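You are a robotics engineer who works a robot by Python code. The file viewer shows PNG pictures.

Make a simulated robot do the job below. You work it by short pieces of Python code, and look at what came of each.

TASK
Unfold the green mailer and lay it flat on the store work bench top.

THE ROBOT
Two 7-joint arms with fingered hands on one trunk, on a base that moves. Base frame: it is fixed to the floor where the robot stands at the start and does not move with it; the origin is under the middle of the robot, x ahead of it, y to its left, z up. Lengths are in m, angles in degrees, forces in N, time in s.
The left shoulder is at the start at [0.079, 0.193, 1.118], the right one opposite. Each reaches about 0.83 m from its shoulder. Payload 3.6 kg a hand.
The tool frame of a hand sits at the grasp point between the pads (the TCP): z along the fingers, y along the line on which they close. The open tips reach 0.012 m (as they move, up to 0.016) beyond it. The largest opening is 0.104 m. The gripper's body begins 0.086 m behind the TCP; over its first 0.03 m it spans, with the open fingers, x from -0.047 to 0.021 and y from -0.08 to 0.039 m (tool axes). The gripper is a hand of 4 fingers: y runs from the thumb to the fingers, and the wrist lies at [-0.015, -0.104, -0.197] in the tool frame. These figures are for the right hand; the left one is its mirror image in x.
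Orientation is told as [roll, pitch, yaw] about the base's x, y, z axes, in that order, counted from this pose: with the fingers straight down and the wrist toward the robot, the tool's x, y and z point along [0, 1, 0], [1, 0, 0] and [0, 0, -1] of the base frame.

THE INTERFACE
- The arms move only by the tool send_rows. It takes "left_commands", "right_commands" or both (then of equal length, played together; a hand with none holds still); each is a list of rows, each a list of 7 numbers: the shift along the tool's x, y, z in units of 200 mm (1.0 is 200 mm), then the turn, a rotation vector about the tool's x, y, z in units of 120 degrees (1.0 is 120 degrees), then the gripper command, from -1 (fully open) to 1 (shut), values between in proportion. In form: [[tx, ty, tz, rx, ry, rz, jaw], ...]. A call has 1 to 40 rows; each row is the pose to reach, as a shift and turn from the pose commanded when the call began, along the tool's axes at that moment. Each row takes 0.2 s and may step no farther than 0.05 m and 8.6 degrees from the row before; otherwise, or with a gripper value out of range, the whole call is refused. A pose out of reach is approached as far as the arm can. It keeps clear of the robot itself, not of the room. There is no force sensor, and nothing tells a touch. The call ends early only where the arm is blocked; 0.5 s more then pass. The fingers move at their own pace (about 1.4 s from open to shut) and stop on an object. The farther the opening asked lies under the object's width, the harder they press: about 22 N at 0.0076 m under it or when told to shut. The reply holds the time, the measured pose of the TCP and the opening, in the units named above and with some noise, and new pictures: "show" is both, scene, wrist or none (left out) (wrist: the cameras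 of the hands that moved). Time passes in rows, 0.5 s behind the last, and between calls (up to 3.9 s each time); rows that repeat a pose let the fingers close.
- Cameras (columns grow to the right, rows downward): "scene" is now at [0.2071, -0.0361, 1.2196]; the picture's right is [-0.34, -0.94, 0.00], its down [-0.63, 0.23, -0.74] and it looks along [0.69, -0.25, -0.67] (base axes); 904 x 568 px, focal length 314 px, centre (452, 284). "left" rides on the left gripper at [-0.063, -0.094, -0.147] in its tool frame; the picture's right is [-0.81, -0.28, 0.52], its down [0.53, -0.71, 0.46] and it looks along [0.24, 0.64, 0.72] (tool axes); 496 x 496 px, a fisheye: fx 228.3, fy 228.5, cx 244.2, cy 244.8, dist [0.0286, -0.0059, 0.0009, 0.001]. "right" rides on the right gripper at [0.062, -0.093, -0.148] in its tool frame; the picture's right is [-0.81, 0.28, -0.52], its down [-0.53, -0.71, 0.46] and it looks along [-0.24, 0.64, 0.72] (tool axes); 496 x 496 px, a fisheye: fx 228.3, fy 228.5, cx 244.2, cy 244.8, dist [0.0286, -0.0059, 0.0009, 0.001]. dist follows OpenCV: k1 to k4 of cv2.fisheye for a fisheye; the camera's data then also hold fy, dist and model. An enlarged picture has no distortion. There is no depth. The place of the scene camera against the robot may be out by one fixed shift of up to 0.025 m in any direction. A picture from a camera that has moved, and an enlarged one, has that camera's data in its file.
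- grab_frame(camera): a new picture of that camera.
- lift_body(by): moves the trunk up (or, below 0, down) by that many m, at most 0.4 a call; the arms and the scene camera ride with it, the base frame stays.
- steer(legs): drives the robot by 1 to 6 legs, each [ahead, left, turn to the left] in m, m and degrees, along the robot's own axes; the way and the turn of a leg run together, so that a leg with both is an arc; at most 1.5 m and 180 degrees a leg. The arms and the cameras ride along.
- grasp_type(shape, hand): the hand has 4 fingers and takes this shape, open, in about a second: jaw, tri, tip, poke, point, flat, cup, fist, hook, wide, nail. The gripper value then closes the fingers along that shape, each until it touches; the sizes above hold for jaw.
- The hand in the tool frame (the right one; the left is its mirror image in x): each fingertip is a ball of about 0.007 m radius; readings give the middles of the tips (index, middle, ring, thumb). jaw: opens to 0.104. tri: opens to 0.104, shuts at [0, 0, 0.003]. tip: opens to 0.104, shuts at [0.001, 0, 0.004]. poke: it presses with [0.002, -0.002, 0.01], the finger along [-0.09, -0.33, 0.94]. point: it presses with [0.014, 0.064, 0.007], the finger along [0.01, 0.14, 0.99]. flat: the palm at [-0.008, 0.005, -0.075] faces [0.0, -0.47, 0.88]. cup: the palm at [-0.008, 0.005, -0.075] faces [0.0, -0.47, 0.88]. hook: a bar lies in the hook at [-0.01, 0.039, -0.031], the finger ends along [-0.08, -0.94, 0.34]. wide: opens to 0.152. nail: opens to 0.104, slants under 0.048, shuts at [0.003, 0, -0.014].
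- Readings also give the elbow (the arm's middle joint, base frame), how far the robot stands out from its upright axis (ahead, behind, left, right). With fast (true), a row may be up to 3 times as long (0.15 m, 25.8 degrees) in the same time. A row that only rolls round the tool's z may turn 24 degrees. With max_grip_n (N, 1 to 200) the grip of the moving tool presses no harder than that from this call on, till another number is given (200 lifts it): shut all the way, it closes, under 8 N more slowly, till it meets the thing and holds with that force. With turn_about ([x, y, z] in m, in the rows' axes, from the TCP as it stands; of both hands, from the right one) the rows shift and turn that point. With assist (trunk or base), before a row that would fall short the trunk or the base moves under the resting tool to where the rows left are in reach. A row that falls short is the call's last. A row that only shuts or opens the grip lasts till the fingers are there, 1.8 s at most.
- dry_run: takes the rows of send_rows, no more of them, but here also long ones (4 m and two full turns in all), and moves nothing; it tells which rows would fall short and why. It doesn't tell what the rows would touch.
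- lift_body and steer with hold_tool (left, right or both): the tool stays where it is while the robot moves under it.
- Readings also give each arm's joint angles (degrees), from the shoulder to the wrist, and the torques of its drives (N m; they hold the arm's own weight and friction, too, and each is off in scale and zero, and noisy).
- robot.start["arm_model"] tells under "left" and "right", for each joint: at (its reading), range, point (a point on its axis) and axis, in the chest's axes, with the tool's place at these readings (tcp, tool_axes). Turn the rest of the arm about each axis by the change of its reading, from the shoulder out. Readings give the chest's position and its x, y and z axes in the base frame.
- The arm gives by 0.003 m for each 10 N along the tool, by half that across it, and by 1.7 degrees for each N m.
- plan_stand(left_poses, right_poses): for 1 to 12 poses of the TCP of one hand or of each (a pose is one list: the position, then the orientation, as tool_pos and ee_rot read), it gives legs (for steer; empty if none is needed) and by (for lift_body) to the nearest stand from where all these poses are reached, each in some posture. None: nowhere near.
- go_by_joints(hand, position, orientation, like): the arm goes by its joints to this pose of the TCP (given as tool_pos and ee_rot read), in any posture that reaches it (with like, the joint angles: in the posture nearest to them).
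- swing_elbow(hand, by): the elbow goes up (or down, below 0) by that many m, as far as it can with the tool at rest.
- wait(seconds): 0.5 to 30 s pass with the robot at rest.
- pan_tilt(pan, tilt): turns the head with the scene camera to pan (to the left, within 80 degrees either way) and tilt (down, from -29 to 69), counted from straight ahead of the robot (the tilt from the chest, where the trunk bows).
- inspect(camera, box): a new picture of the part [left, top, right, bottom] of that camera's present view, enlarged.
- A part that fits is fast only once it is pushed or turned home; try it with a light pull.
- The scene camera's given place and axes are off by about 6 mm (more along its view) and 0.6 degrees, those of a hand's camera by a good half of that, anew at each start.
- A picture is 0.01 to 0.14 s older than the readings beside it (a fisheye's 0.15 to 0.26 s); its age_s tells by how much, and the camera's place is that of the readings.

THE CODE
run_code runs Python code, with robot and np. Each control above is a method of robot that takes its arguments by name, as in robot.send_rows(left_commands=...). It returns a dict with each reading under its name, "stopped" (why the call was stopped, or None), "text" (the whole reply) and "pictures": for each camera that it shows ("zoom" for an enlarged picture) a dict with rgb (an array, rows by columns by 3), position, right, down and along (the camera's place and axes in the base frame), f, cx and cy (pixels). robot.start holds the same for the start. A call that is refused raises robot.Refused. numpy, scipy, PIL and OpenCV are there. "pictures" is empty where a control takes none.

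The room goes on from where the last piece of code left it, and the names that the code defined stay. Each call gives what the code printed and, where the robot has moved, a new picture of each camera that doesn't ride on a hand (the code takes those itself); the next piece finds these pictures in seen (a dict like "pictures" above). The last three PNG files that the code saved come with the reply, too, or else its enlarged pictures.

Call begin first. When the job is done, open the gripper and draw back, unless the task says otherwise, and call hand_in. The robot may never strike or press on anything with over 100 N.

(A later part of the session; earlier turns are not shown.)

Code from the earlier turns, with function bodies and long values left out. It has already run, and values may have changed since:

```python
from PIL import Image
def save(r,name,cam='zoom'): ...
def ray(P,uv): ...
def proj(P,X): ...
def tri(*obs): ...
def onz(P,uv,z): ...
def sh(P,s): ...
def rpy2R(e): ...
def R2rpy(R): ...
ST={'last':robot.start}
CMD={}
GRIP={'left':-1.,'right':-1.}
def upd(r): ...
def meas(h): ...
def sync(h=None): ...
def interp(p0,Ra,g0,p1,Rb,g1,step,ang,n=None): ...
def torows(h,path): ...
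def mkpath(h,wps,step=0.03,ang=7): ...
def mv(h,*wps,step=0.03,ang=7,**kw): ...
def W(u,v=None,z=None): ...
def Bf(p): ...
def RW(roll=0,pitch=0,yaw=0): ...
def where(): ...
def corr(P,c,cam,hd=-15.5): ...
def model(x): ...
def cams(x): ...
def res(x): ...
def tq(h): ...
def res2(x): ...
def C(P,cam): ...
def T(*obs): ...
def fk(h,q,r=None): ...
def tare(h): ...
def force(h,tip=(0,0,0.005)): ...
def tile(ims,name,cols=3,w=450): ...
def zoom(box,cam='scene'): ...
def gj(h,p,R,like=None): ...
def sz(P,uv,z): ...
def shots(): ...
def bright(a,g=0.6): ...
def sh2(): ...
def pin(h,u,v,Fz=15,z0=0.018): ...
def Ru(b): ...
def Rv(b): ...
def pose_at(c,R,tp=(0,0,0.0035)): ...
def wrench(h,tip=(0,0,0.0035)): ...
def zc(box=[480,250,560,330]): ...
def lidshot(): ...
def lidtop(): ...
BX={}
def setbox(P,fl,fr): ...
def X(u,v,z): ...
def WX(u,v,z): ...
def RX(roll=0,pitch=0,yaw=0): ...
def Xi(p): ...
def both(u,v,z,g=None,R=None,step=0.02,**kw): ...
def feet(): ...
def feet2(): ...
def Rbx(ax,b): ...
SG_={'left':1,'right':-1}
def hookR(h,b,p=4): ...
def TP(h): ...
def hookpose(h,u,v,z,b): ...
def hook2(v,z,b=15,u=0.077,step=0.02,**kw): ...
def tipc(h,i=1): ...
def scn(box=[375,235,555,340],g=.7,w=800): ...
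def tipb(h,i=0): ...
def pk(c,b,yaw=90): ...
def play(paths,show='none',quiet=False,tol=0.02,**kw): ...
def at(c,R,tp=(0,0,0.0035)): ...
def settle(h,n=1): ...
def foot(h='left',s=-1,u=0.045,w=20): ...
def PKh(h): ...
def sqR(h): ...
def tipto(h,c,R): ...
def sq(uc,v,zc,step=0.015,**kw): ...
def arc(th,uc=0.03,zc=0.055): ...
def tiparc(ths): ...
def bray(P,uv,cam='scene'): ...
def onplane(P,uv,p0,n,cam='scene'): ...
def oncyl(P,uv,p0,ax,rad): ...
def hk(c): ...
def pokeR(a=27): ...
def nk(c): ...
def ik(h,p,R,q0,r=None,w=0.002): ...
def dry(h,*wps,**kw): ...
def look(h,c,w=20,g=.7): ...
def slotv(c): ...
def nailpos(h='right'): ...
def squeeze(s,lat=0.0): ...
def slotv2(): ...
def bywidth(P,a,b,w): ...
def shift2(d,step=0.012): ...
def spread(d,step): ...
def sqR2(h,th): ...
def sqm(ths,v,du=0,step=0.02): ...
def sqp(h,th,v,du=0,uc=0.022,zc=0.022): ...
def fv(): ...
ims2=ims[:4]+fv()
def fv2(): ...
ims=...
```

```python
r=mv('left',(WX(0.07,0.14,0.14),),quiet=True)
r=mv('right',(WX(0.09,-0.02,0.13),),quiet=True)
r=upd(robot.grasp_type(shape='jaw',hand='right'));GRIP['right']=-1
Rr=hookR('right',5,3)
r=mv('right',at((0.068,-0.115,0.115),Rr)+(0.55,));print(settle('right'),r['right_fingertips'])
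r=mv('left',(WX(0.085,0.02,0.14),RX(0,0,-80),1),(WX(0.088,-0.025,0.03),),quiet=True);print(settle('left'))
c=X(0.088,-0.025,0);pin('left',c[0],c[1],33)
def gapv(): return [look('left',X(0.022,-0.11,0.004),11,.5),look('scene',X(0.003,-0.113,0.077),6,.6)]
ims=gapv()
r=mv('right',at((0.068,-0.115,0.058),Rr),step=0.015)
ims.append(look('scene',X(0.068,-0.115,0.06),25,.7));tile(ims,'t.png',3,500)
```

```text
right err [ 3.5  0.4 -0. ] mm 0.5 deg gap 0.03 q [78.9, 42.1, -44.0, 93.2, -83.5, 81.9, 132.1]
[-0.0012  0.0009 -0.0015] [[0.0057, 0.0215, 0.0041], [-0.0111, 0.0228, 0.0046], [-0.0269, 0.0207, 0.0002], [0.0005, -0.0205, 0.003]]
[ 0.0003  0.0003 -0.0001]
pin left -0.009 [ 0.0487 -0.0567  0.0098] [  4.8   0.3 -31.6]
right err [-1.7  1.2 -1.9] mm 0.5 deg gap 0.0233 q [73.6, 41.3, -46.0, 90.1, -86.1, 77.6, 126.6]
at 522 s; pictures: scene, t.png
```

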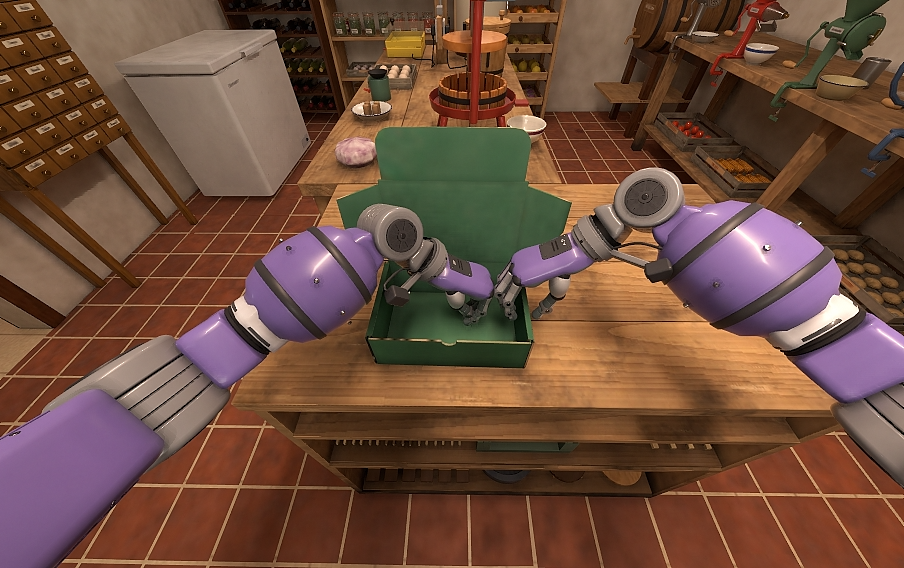

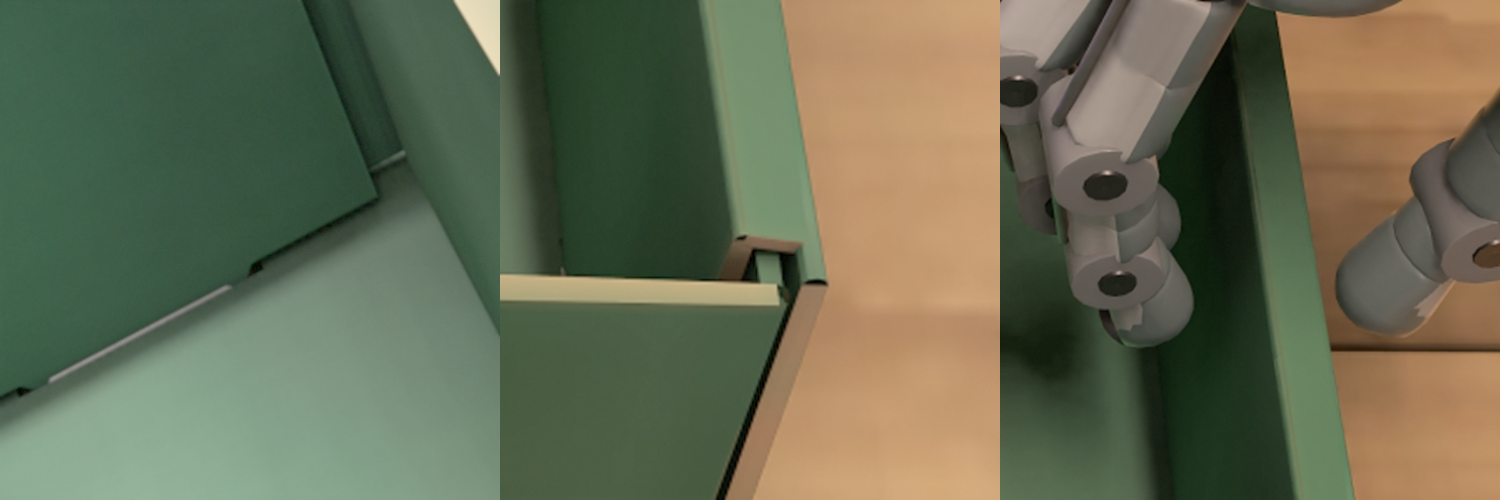

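```python
def stroke(h,R,v=0.115,u=0.068,z0=0.058,z1=0.094,verbose=False):
    s=SG_[h]
    mv(h,at((u,s*v,z0),R)+(0.6,),quiet=True,step=0.02)
    path=[];z=z0
    for g in (0.7,0.77,0.83,0.88,0.94,1,1):
        z+=0.002;p,RR=at((u,s*v,z),R);path.append((p,RR,g))
    while z<z1:
        z+=0.002;p,RR=at((u,s*v,z),R);path.append((p,RR,1))
    r=play({h:path},quiet=True)
    mv(h,(None,None,0.55),quiet=True)
    return r
ims=gapv()
for i in range(3):
    r=stroke('right',Rr);ims+=gapv();print(r['right_finger_gap'],force('left'))
tile(ims[0::2]+ims[1::2],'t.png',4,480)
```

```text
0.0 [  3.1   0.3 -31.1]
0.0002 [  0.5   1.3 -30. ]
0.0002 [  0.2   1.5 -29.6]
at 544 s; pictures: scene, t.png
```

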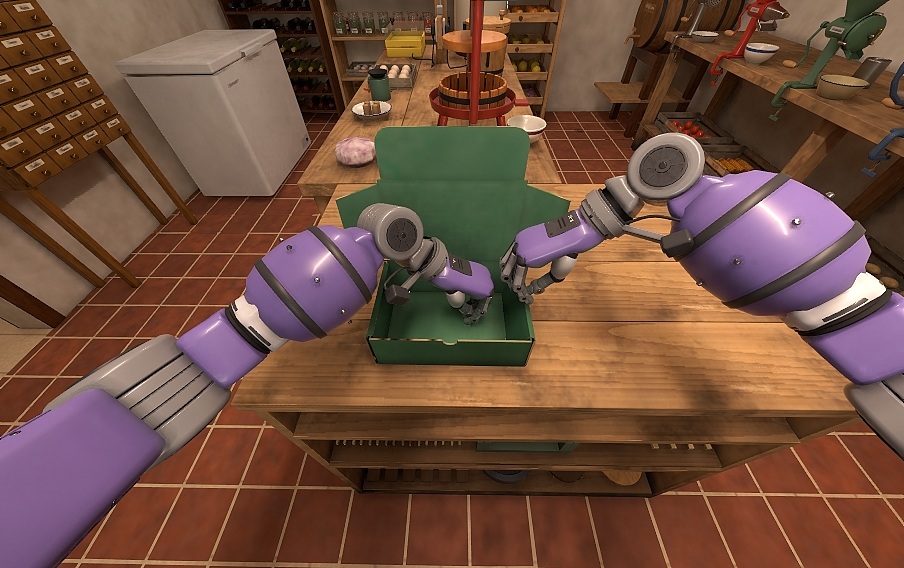

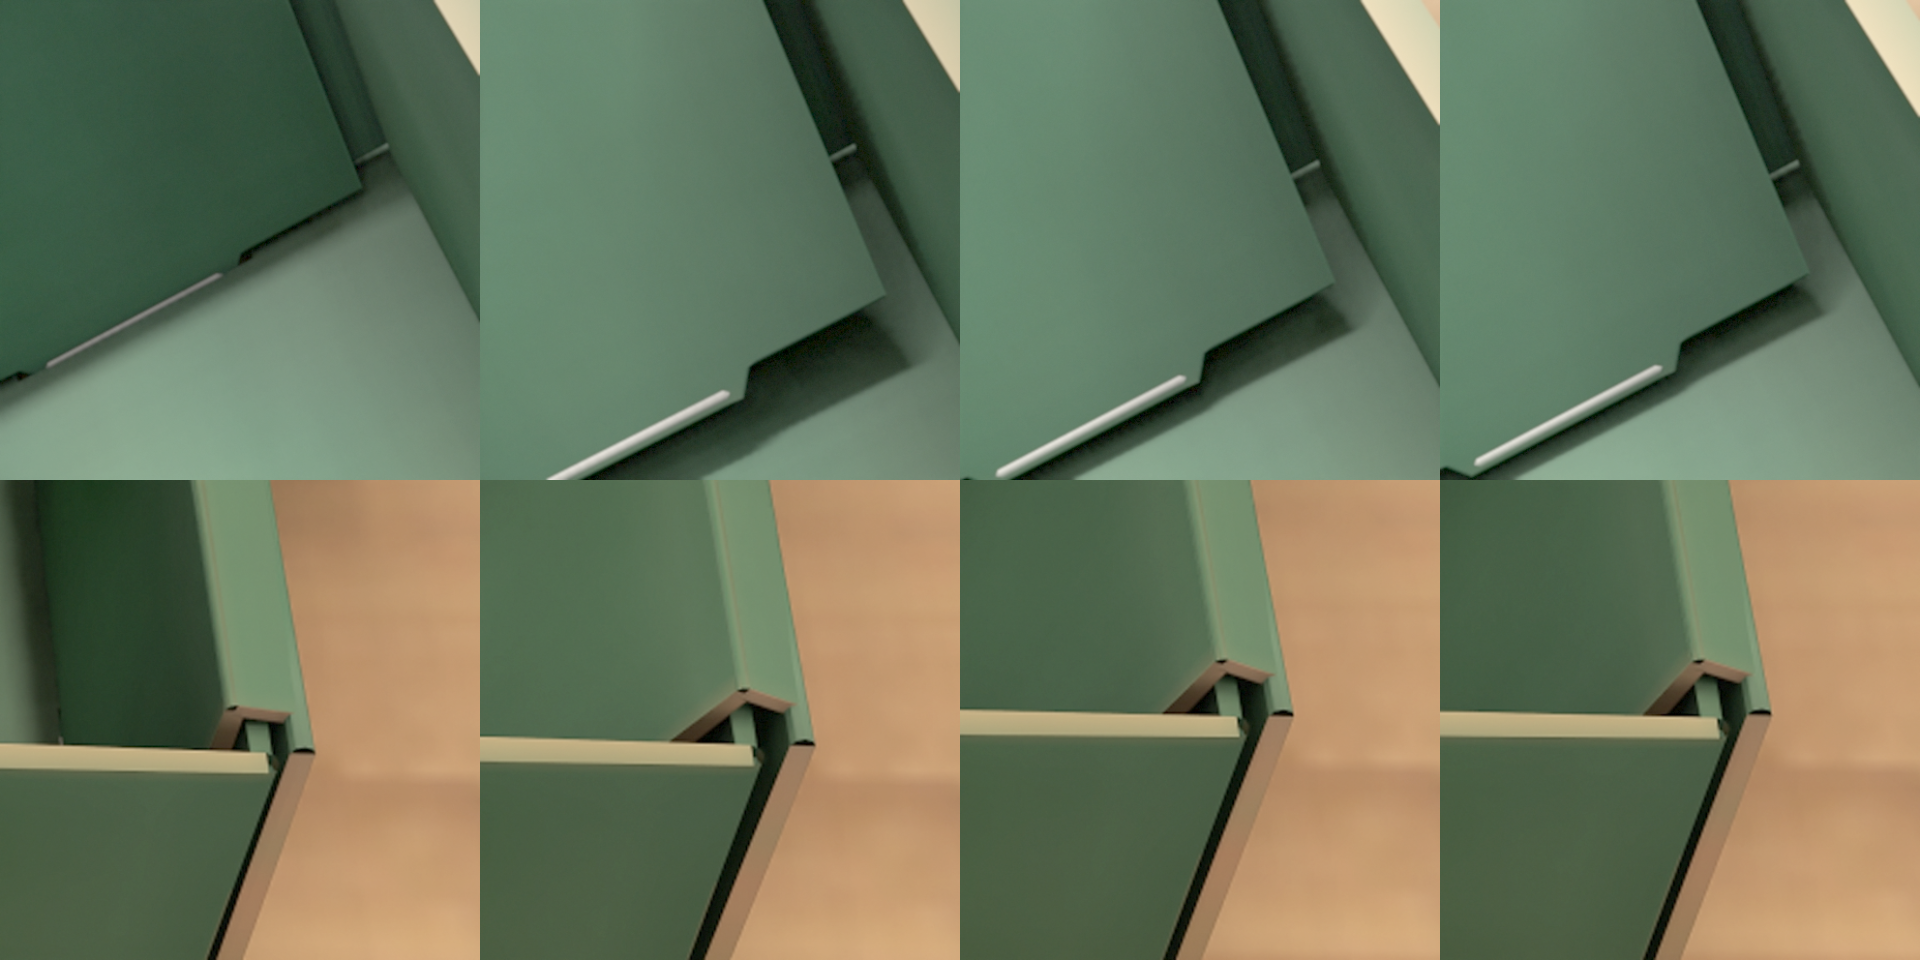

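```python
where()
r=robot.grab_frame(camera='scene'); save(r,'s.png','scene')
r=robot.grab_frame(camera='left'); save(r,'l.png','left')
r=robot.grab_frame(camera='right'); save(r,'r.png','right')
```

```text
left [ 0.0502 -0.056   0.0097] [  0.4  -1.  -81.8] elbow [-0.1667  0.2454  0.1818]
right [ 0.0248 -0.1436  0.0976] [ 3.2 -4.5 88.6] elbow [-0.1932 -0.4088  0.2233]
at 547 s; pictures: s.png, l.png, r.png
```

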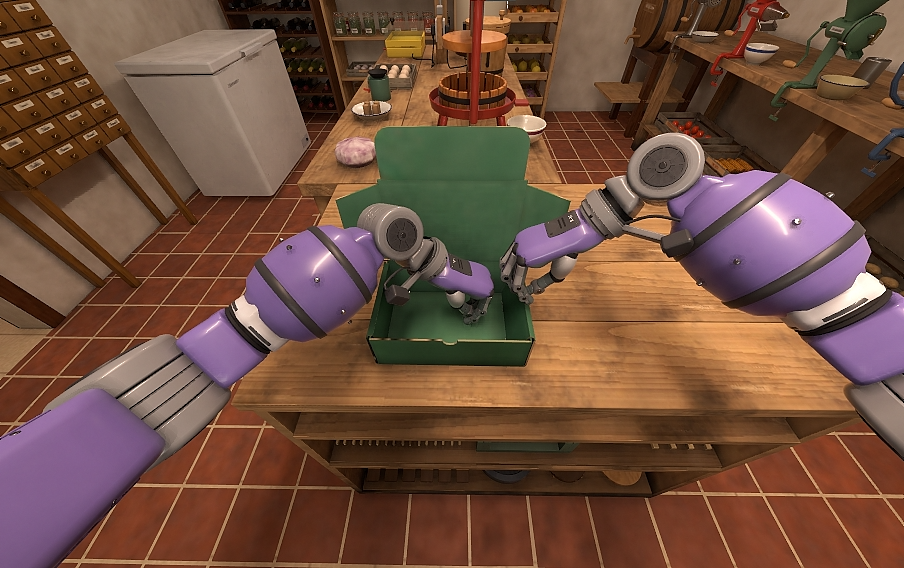

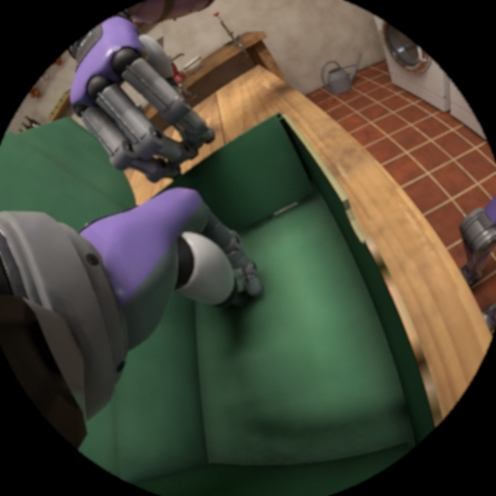

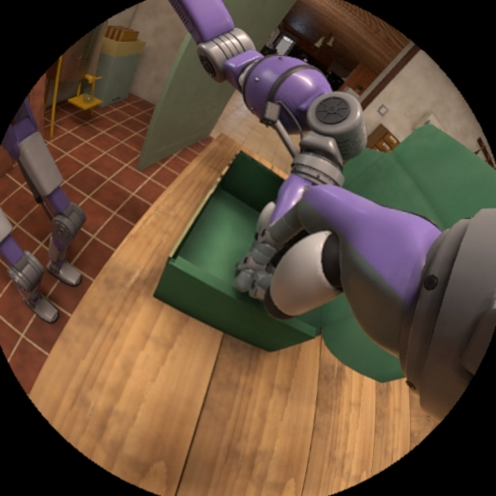

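```python
ims=[look('left',X(0.04,-0.11,0.04),50,.6),look('left',X(0.02,-0.11,0.005),20,.5),look('left',X(0.01,-0.115,0.08),20,.6),look('scene',X(0.03,-0.115,0.06),35,.6),look('right',X(0.01,-0.115,0.075),25,.6),look('scene',X(0.005,-0.115,0.08),14,.6)]
tile(ims,'t.png')
```

```text
at 550 s; pictures: t.png
```

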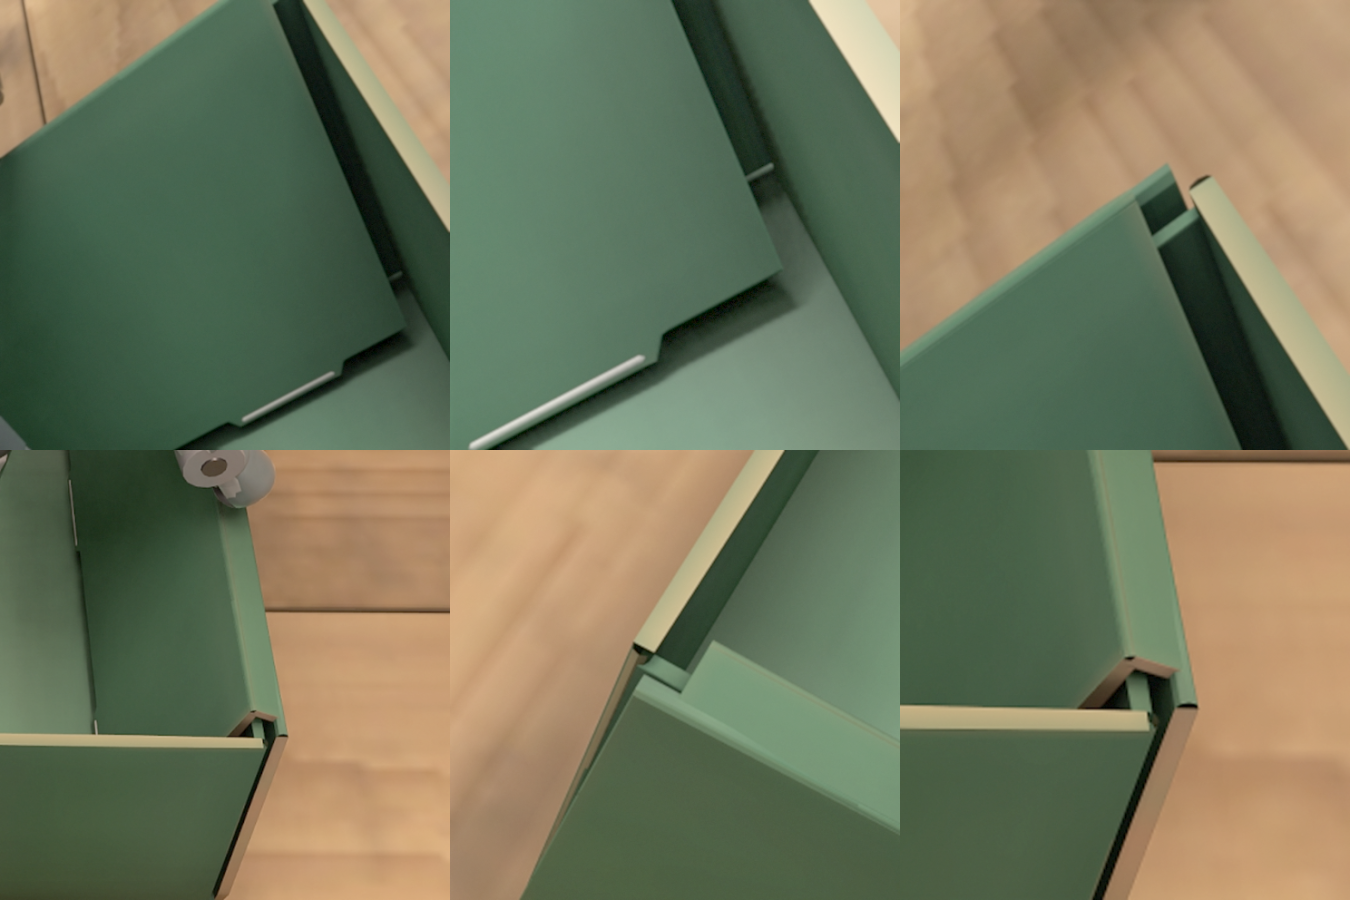

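```python
h='right'
mv(h,(CMD[h][0]+[0,0,0.012],None,0.0),quiet=True)
tp=np.array(ST['last']['right_fingertips'][1]);print(ST['last']['right_fingertips'])
mv(h,at((0.072,-0.097,0.10),Rr,tp),at((0.072,-0.097,0.082),Rr,tp),quiet=True,step=0.015)
settle(h);tare(h)
print([tipc(h,i).round(4) for i in range(4)])
ims=[]
for v in np.arange(-0.100,-0.1201,-0.003):
    mv(h,at((0.072,v,0.082),Rr,tp),quiet=True)
    F=force(h,tp);print(round(v,3),tipc(h,1).round(4),F)
    if v<-0.108 and len(ims)<6: ims.append(look('left',X(0.05,-0.10,0.04),60,.6))
    if np.linalg.norm(F)>16: break
ims.append(look('scene',X(0.03,-0.115,0.06),35,.6))
tile(ims,'t.png')
```

```text
[[0.0067, 0.0228, 0.0037], [-0.0126, 0.0257, 0.0045], [-0.0287, 0.0297, 0.0001], [-0.0007, -0.0194, 0.0011]]
[array([ 0.0538, -0.0889,  0.0844]), array([ 0.0708, -0.0891,  0.084 ]), array([ 0.0875, -0.089 ,  0.0867]), array([ 0.0608, -0.1556,  0.0795])]
-0.1 [ 0.0711 -0.0933  0.0848] [ 0.1 -0.3  0. ]
-0.103 [ 0.0721 -0.0955  0.0841] [-0.3 -0.8  0.4]
-0.106 [ 0.0716 -0.0973  0.0843] [-0.3 -0.7  0.2]
-0.109 [ 0.0713 -0.1006  0.0838] [-0.3 -0.9  0.2]
-0.112 [ 0.0711 -0.1033  0.0844] [ 0.1 -0.1 -0.5]
-0.115 [ 0.073  -0.1043  0.0838] [-0.2 -1.9  0.2]
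-0.118 [ 0.0713 -0.1068  0.0839] [ 0.3 -3.1 -0.9]
at 558 s; pictures: scene, t.png
```

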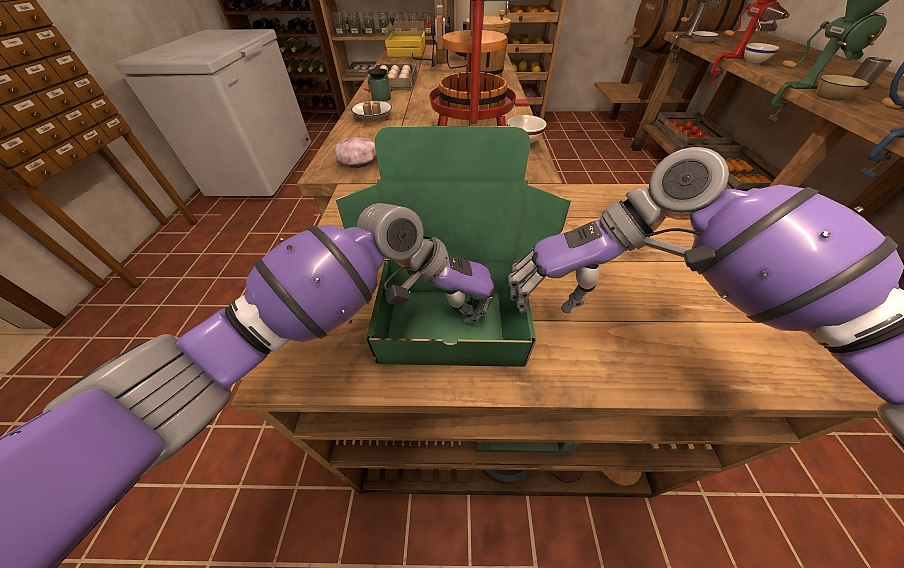

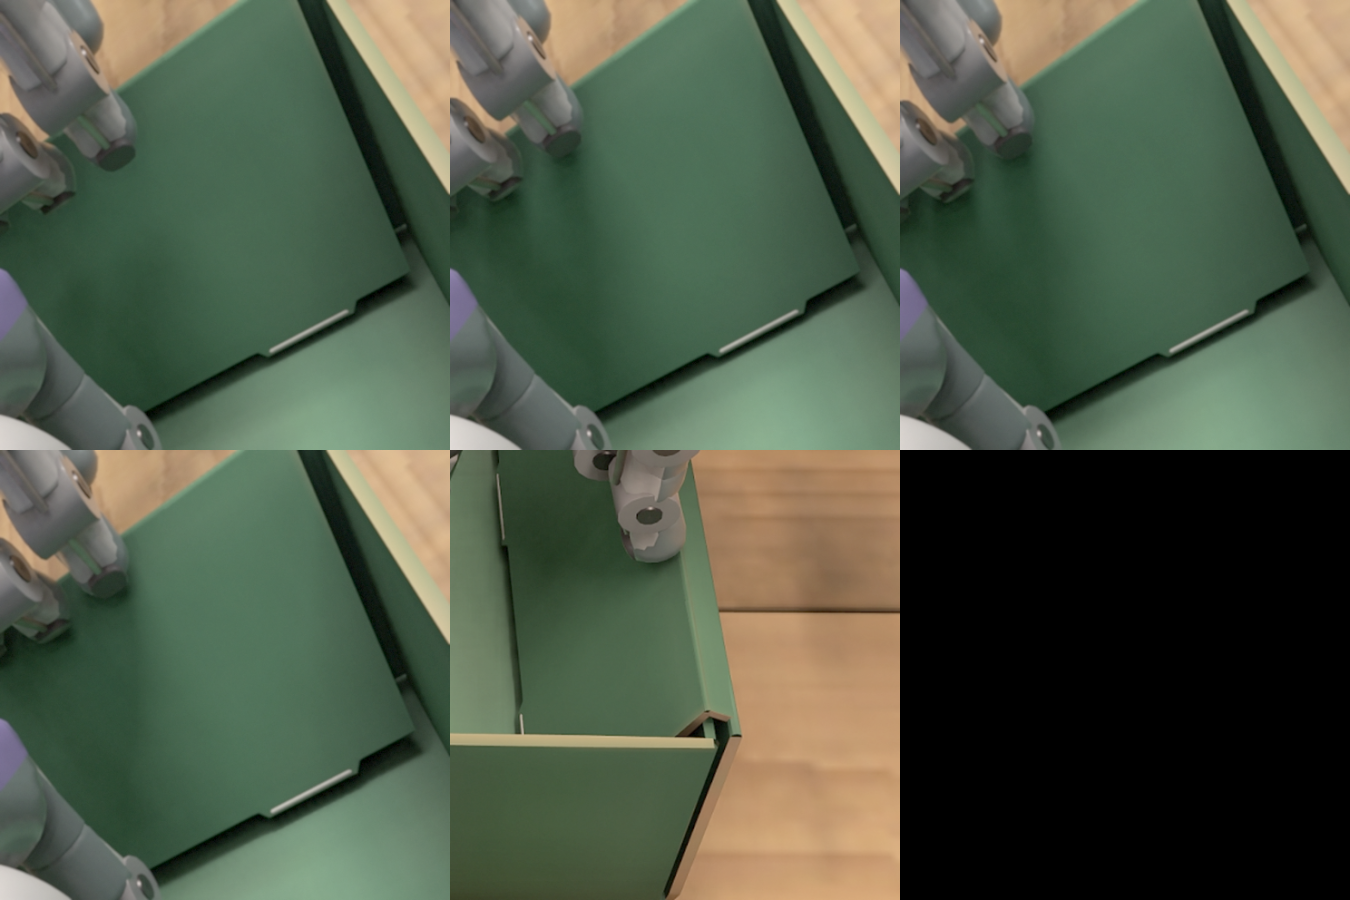

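```python
ims=[]
for v in np.arange(-0.121,-0.1361,-0.003):
    mv(h,at((0.072,v,0.082),Rr,tp),quiet=True)
    F=force(h,tp);print(round(v,3),tipc(h,1).round(4),F)
    ims.append(look('left',X(0.05,-0.10,0.04),60,.6))
    if np.linalg.norm(F)>16: break
ims=ims[-5:]
ims.append(look('scene',X(0.03,-0.115,0.06),35,.6))
tile(ims,'t.png')
```

```text
-0.121 [ 0.0713 -0.1087  0.0856] [-0.8 -5.7 -1.1]
-0.124 [ 0.0717 -0.1116  0.0867] [-0.9 -7.4 -2.6]
-0.127 [ 0.0715 -0.1115  0.0875] [-0.8 -8.7 -4.7]
-0.13 [ 0.0723 -0.1118  0.0861] [ -1.8 -13.1  -3.9]
-0.133 [ 0.0693 -0.1152  0.0889] [ -0.8 -15.1  -6. ]
at 562 s; pictures: scene, t.png
```

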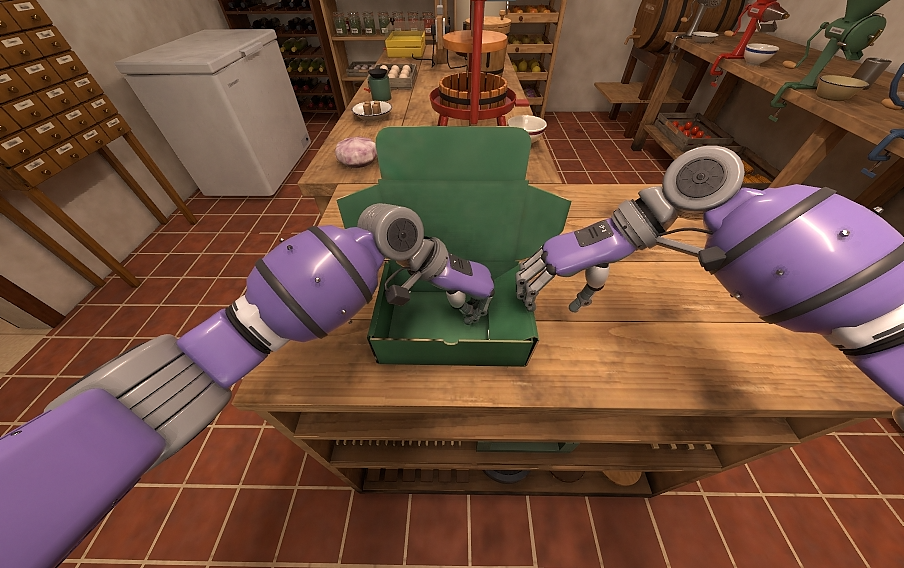

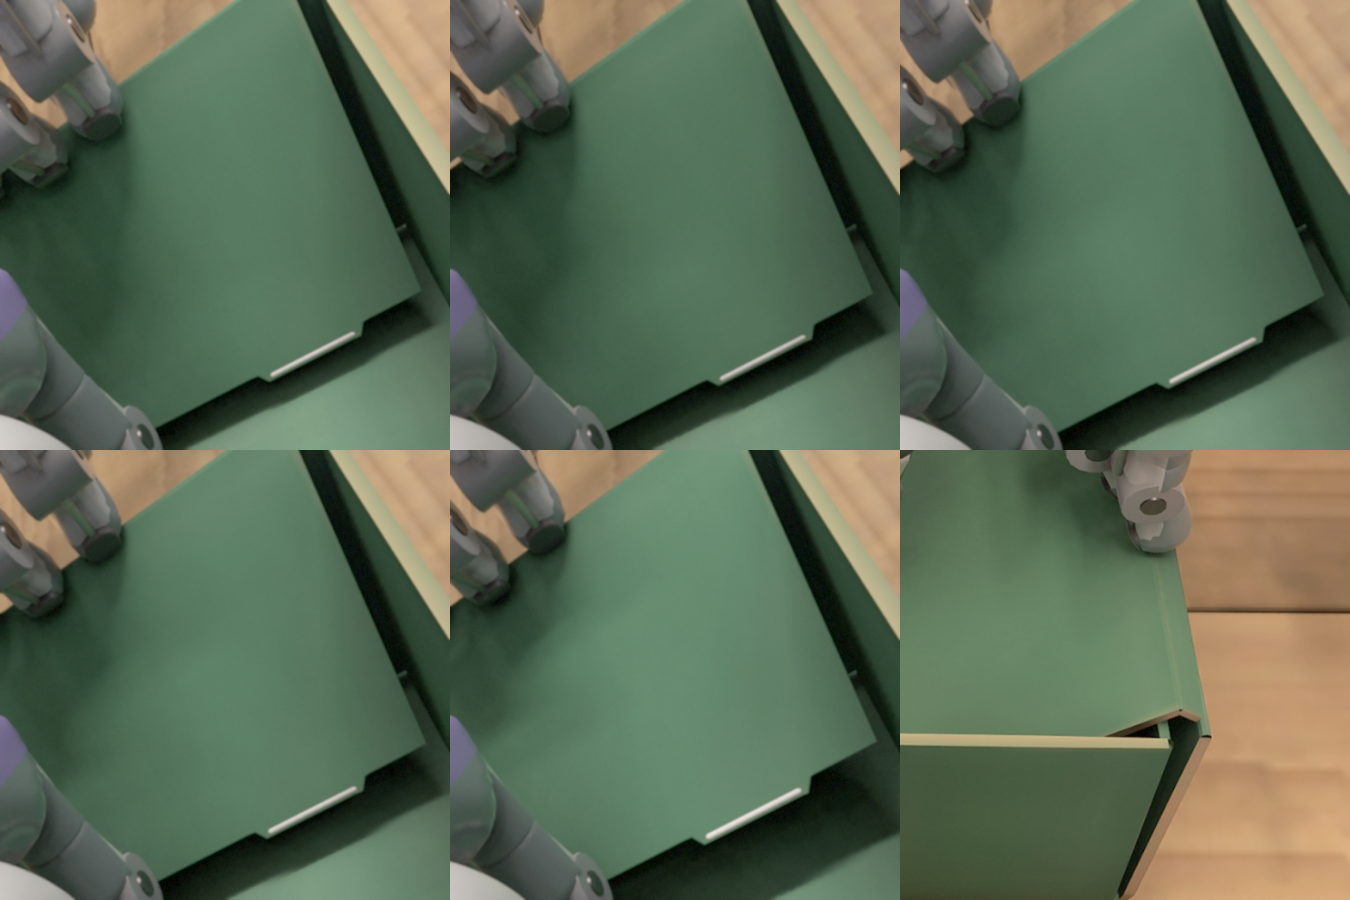

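```python
mv(h,at((0.072,-0.112,0.086),Rr,tp),at((0.072,-0.105,0.12),Rr,tp),quiet=True,step=0.008)
mv(h,at((0.072,-0.14,0.17),Rr,tp),quiet=True)
mv('left',(WX(0.088,-0.025,0.02),),quiet=True,step=0.008)
mv('left',(WX(0.088,0.045,0.022),),quiet=True,step=0.02);settle('left')
b=X(0.088,0.045,0);pin('left',b[0],b[1],18)
r=upd(robot.grasp_type(shape='hook',hand='right'));GRIP['right']=-1
print(r['right_fingertips'])
Z=zoom([420,250,580,380]);Image.fromarray(bright(Z['rgb'],.7)).save('z.png')
ims=[look('left',X(0.05,-0.08,0.04),60,.6),look('right',X(0.05,-0.08,0.04),60,.6)]
tile(ims,'t.png',2,600)
```

```text
pin left 0.0 [0.0512 0.0147 0.0101] [  3.8  -0.1 -21.6]
[[0.0079, 0.0349, -0.0141], [-0.0097, 0.0392, -0.0077], [-0.0281, 0.0328, -0.0157], [0.0494, 0.0487, -0.0427]]
at 573 s; pictures: scene, z.png, t.png
```

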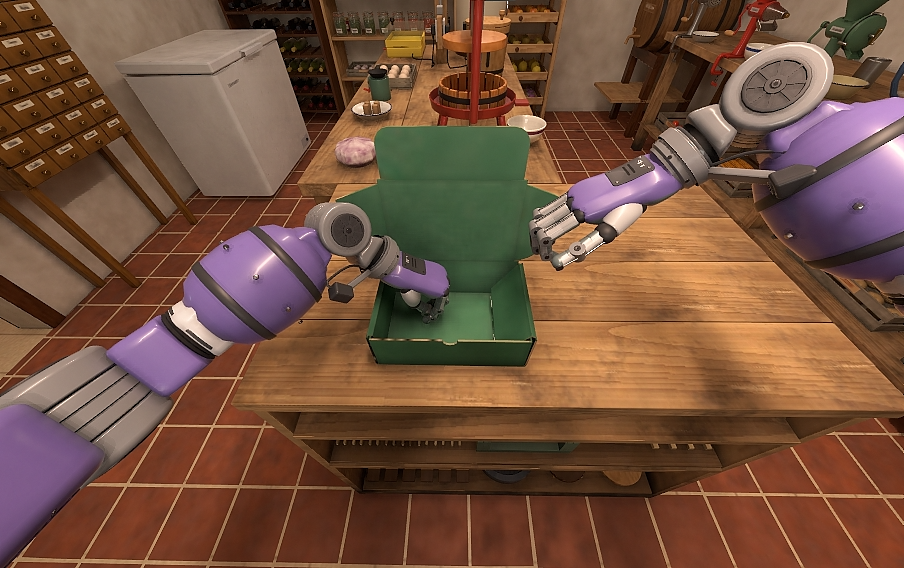

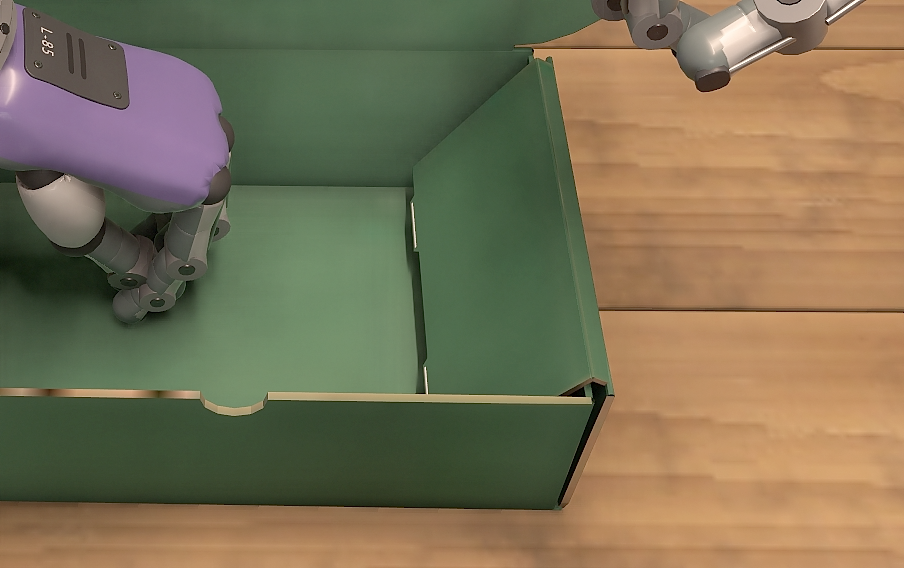

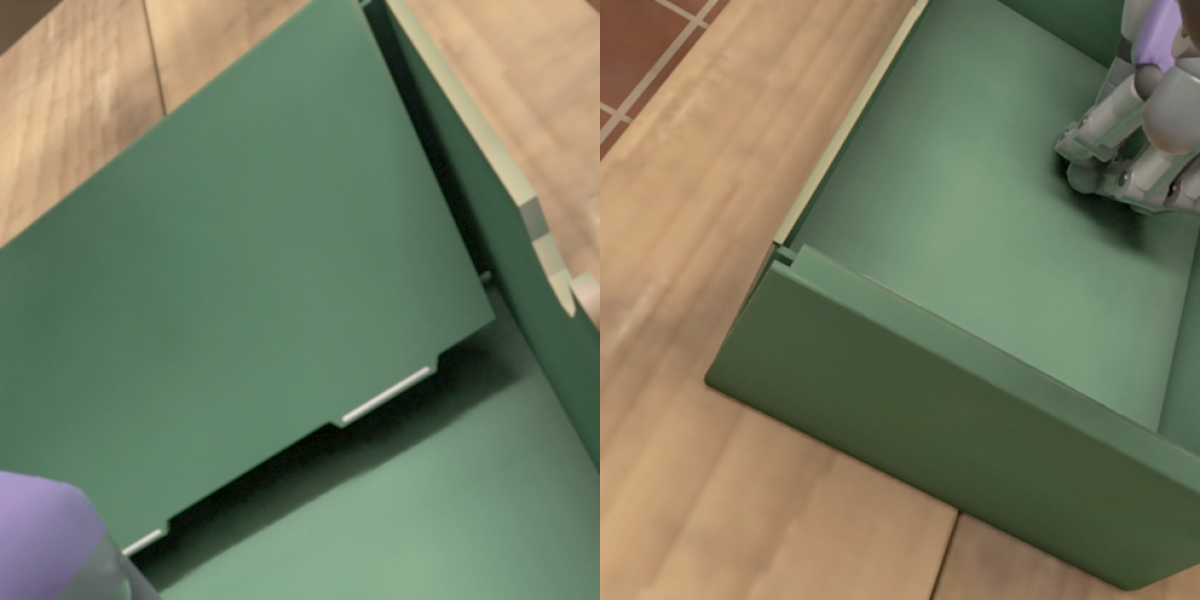

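```python
def onbox(P,uv,axis,val,cam='scene'):
    n=BX['R'][:,axis];p0=BX['o']+n*val
    return (BX['R'].T@(onplane(P,uv,p0,n,cam)-BX['o'])).round(4)
print('back corner',onbox(Z,(413,167),0,0.151),'B back',onbox(Z,(534,59),0,0.151),'B front',onbox(Z,(592,379),0,0.0045),'A front',onbox(Z,(612,394),0,0.0))
print('FRb',onbox(Z,(560,509),2,0.001))
print(robot.wait(seconds=0.5)['right_fingertips'])
```

```text
back corner [ 0.151  -0.0706  0.0206] B back [ 0.151  -0.1122  0.0862] B front [ 0.0045 -0.1157  0.086 ] A front [-0.     -0.1217  0.0846]
FRb [ 0.0034 -0.1193  0.001 ]
[[0.0077, 0.0329, -0.0165], [-0.0102, 0.0372, -0.0114], [-0.0281, 0.0312, -0.0163], [0.0502, 0.0482, -0.0417]]
at 573 s; pictures: scene
```

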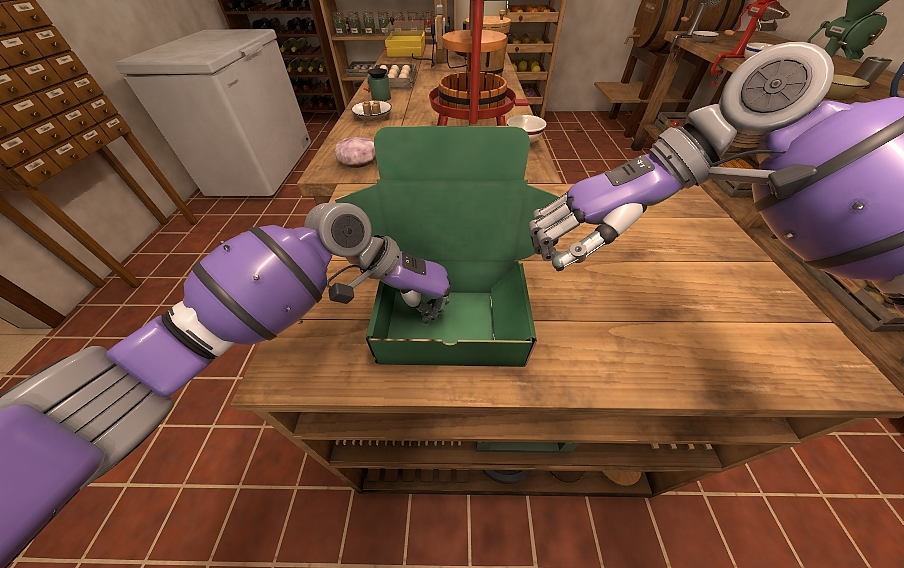

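```python
r=upd(robot.grasp_type(shape='jaw',hand='right'));GRIP['right']=-1
mv('left',(CMD['left'][0]-[0,0,0.006],),quiet=True);print(force('left'))
mv(h,(None,None,0.0),quiet=True);upd(robot.wait(seconds=0.5))
tp=np.array(ST['last']['right_fingertips'][1]);print(ST['last']['right_fingertips'])
mv(h,at((0.072,-0.098,0.12),Rr,tp),at((0.072,-0.098,0.0885),Rr,tp),quiet=True,step=0.02)
settle(h);tare(h)
ims=[]
for v in np.arange(-0.106,-0.1401,-0.003):
    mv(h,at((0.072,v,0.0865),Rr,tp),quiet=True)
    F=force(h,tp);print(round(v,3),tipc(h,0).round(4),tipc(h,1).round(4),F)
    if v<-0.117: ims.append(look('scene',X(0.03,-0.10,0.06),40,.6))
    if np.linalg.norm(F)>21: break
tile(ims[-6:],'t.png')
```

```text
[  4.8   0.  -28.4]
[[0.0054, 0.0331, 0.0041], [-0.0111, 0.0335, 0.004], [-0.0266, 0.034, 0.0005], [-0.0001, -0.0343, 0.0024]]
-0.106 [ 0.055  -0.1057  0.0889] [ 0.0715 -0.1052  0.0881] [-0.1 -0.1 -0. ]
-0.109 [ 0.0566 -0.1079  0.089 ] [ 0.073  -0.1074  0.0883] [-0.  0. -0.]
-0.112 [ 0.0556 -0.1114  0.0898] [ 0.0721 -0.1109  0.089 ] [-0.1 -0.2 -0.5]
-0.115 [ 0.0554 -0.1125  0.09  ] [ 0.0722 -0.1104  0.0886] [-0.1 -2.4 -1.6]
-0.118 [ 0.0542 -0.1164  0.0899] [ 0.0712 -0.1126  0.0888] [ 0.5 -4.5 -2.5]
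-0.121 [ 0.0557 -0.1192  0.0914] [ 0.073  -0.1146  0.0901] [ 0.6 -7.  -2.4]
-0.124 [ 0.0565 -0.1237  0.0918] [ 0.0735 -0.1246  0.0916] [ 0.1  1.6 -5.6]
-0.127 [ 0.0573 -0.1257  0.0924] [ 0.0741 -0.1229  0.0918] [ 0.7  0.7 -6. ]
-0.13 [ 0.057  -0.1283  0.0923] [ 0.0735 -0.1287  0.0912] [-0.4  0.1 -3.5]
-0.133 [ 0.0565 -0.1328  0.0904] [ 0.073  -0.1333  0.0894] [-1.1  0.2 -2.5]
-0.136 [ 0.0567 -0.1347  0.0908] [ 0.0731 -0.1334  0.0903] [-1.1 -1.  -2. ]
-0.139 [ 0.0561 -0.1384  0.0909] [ 0.0723 -0.1366  0.0893] [-1.7 -0.8 -3.1]
at 587 s; pictures: scene, t.png
```

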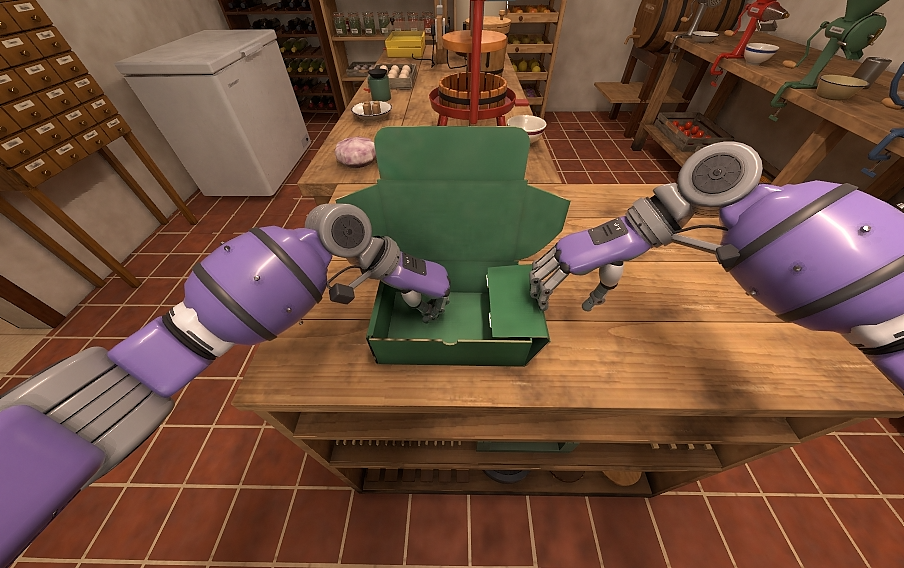

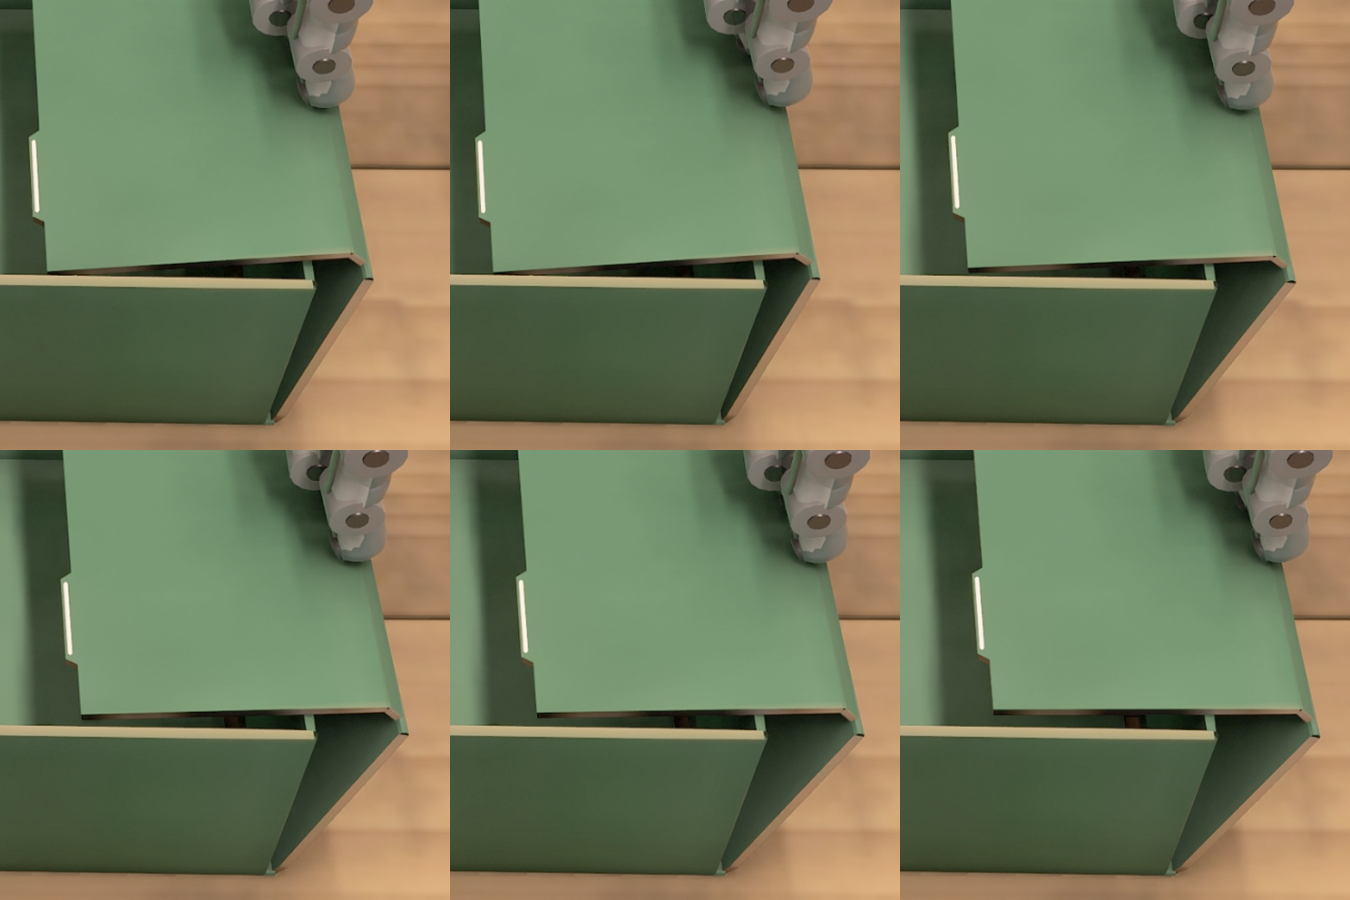

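```python
for th in (18,22,26,30,34):
    t=np.radians(th);v=-0.118-0.085*np.sin(t);z=0.085*np.cos(t)+0.0035
    mv(h,at((0.072,v+0.002,z),Rr,tp),quiet=True);print(th,tipc(h,1).round(4),force(h,tp))
mv(h,(CMD[h][0]+[0,0,0.06],),quiet=True,step=0.02)
r=upd(robot.grasp_type(shape='hook',hand='right'));GRIP['right']=-1
Z=zoom([440,240,600,370]);Image.fromarray(bright(Z['rgb'],.7)).save('z.png')
```

```text
18 [ 0.0742 -0.1431  0.0882] [-1.1 -0.4 -2.9]
22 [ 0.0737 -0.1476  0.0855] [-1.  -0.6 -3.7]
26 [ 0.0727 -0.1534  0.0844] [-0.6  0.1 -3.5]
30 [ 0.0745 -0.1583  0.0802] [-1.  -0.5 -2.4]
34 [ 0.0737 -0.1645  0.0773] [-0.1  0.2 -2.4]
at 593 s; pictures: scene, z.png
```

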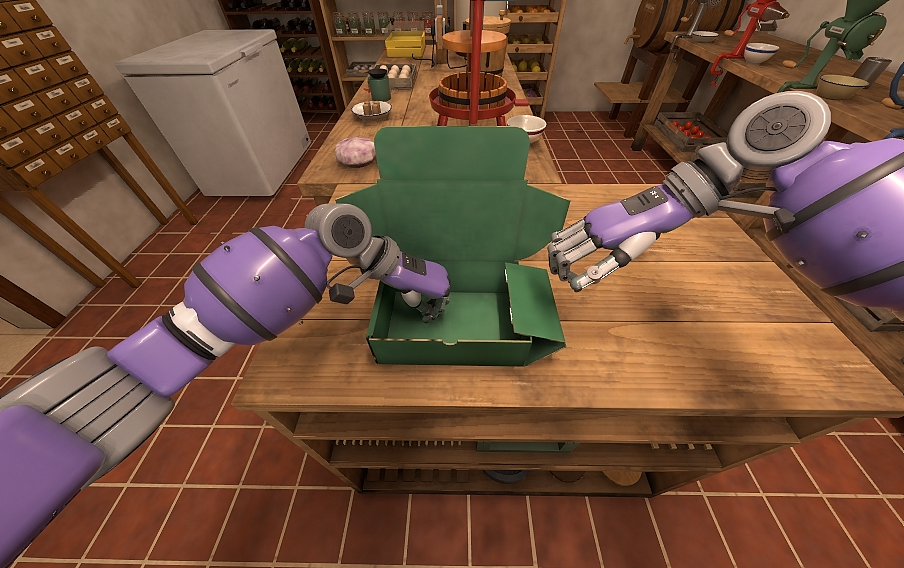

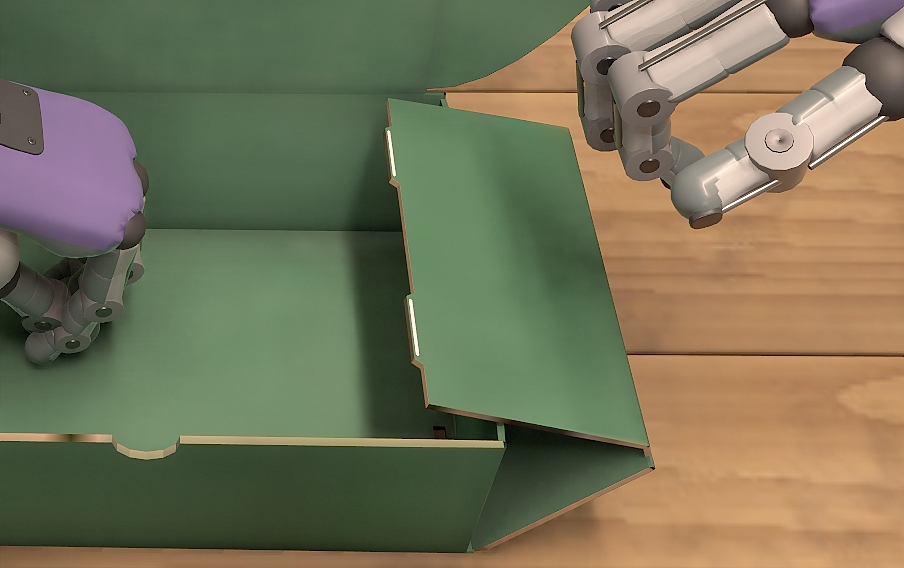

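```python
HK=np.array([-0.0102,0.0372,-0.0114])
def HKh(h): return HK*[-SG_[h],1,1]
Rh=hookR('right',0,0)
mv(h,at((0.078,-0.068,0.135),Rh,HK),quiet=True);settle(h)
mv(h,at((0.078,-0.068,0.069),Rh,HK),quiet=True,step=0.015);tare(h)
ims=[]
for i,(v,z) in enumerate([(-0.097,0.069),(-0.099,0.09),(-0.107,0.105),(-0.125,0.112),(-0.15,0.106),(-0.18,0.088),(-0.198,0.068)]):
    mv(h,at((0.078,v,z),Rh,HK),quiet=True,step=0.012);F=force(h,HK);print(v,z,tipc(h,1).round(4),F)
    if i!=1: ims.append(look('scene',X(0.05,-0.14,0.08),70,.7))
    if np.linalg.norm(F)>10: break
tile(ims,'t.png')
```

```text
-0.097 0.069 [ 0.0775 -0.0986  0.0663] [-0.3 -0.6 -0.1]
-0.099 0.09 [ 0.078  -0.1005  0.087 ] [-0.6 -0.5  0.9]
-0.107 0.105 [ 0.0791 -0.1094  0.1019] [-0.1 -0.8  0.7]
-0.125 0.112 [ 0.0772 -0.1265  0.1108] [-0.7 -0.9  0.3]
-0.15 0.106 [ 0.0784 -0.1513  0.1051] [-0.7 -1.7  0.3]
-0.18 0.088 [ 0.0782 -0.1834  0.0863] [-1.2 -2.4  1.2]
-0.198 0.068 [ 0.0773 -0.1998  0.0654] [-1.3 -2.4  1.8]
at 603 s; pictures: scene, t.png
```

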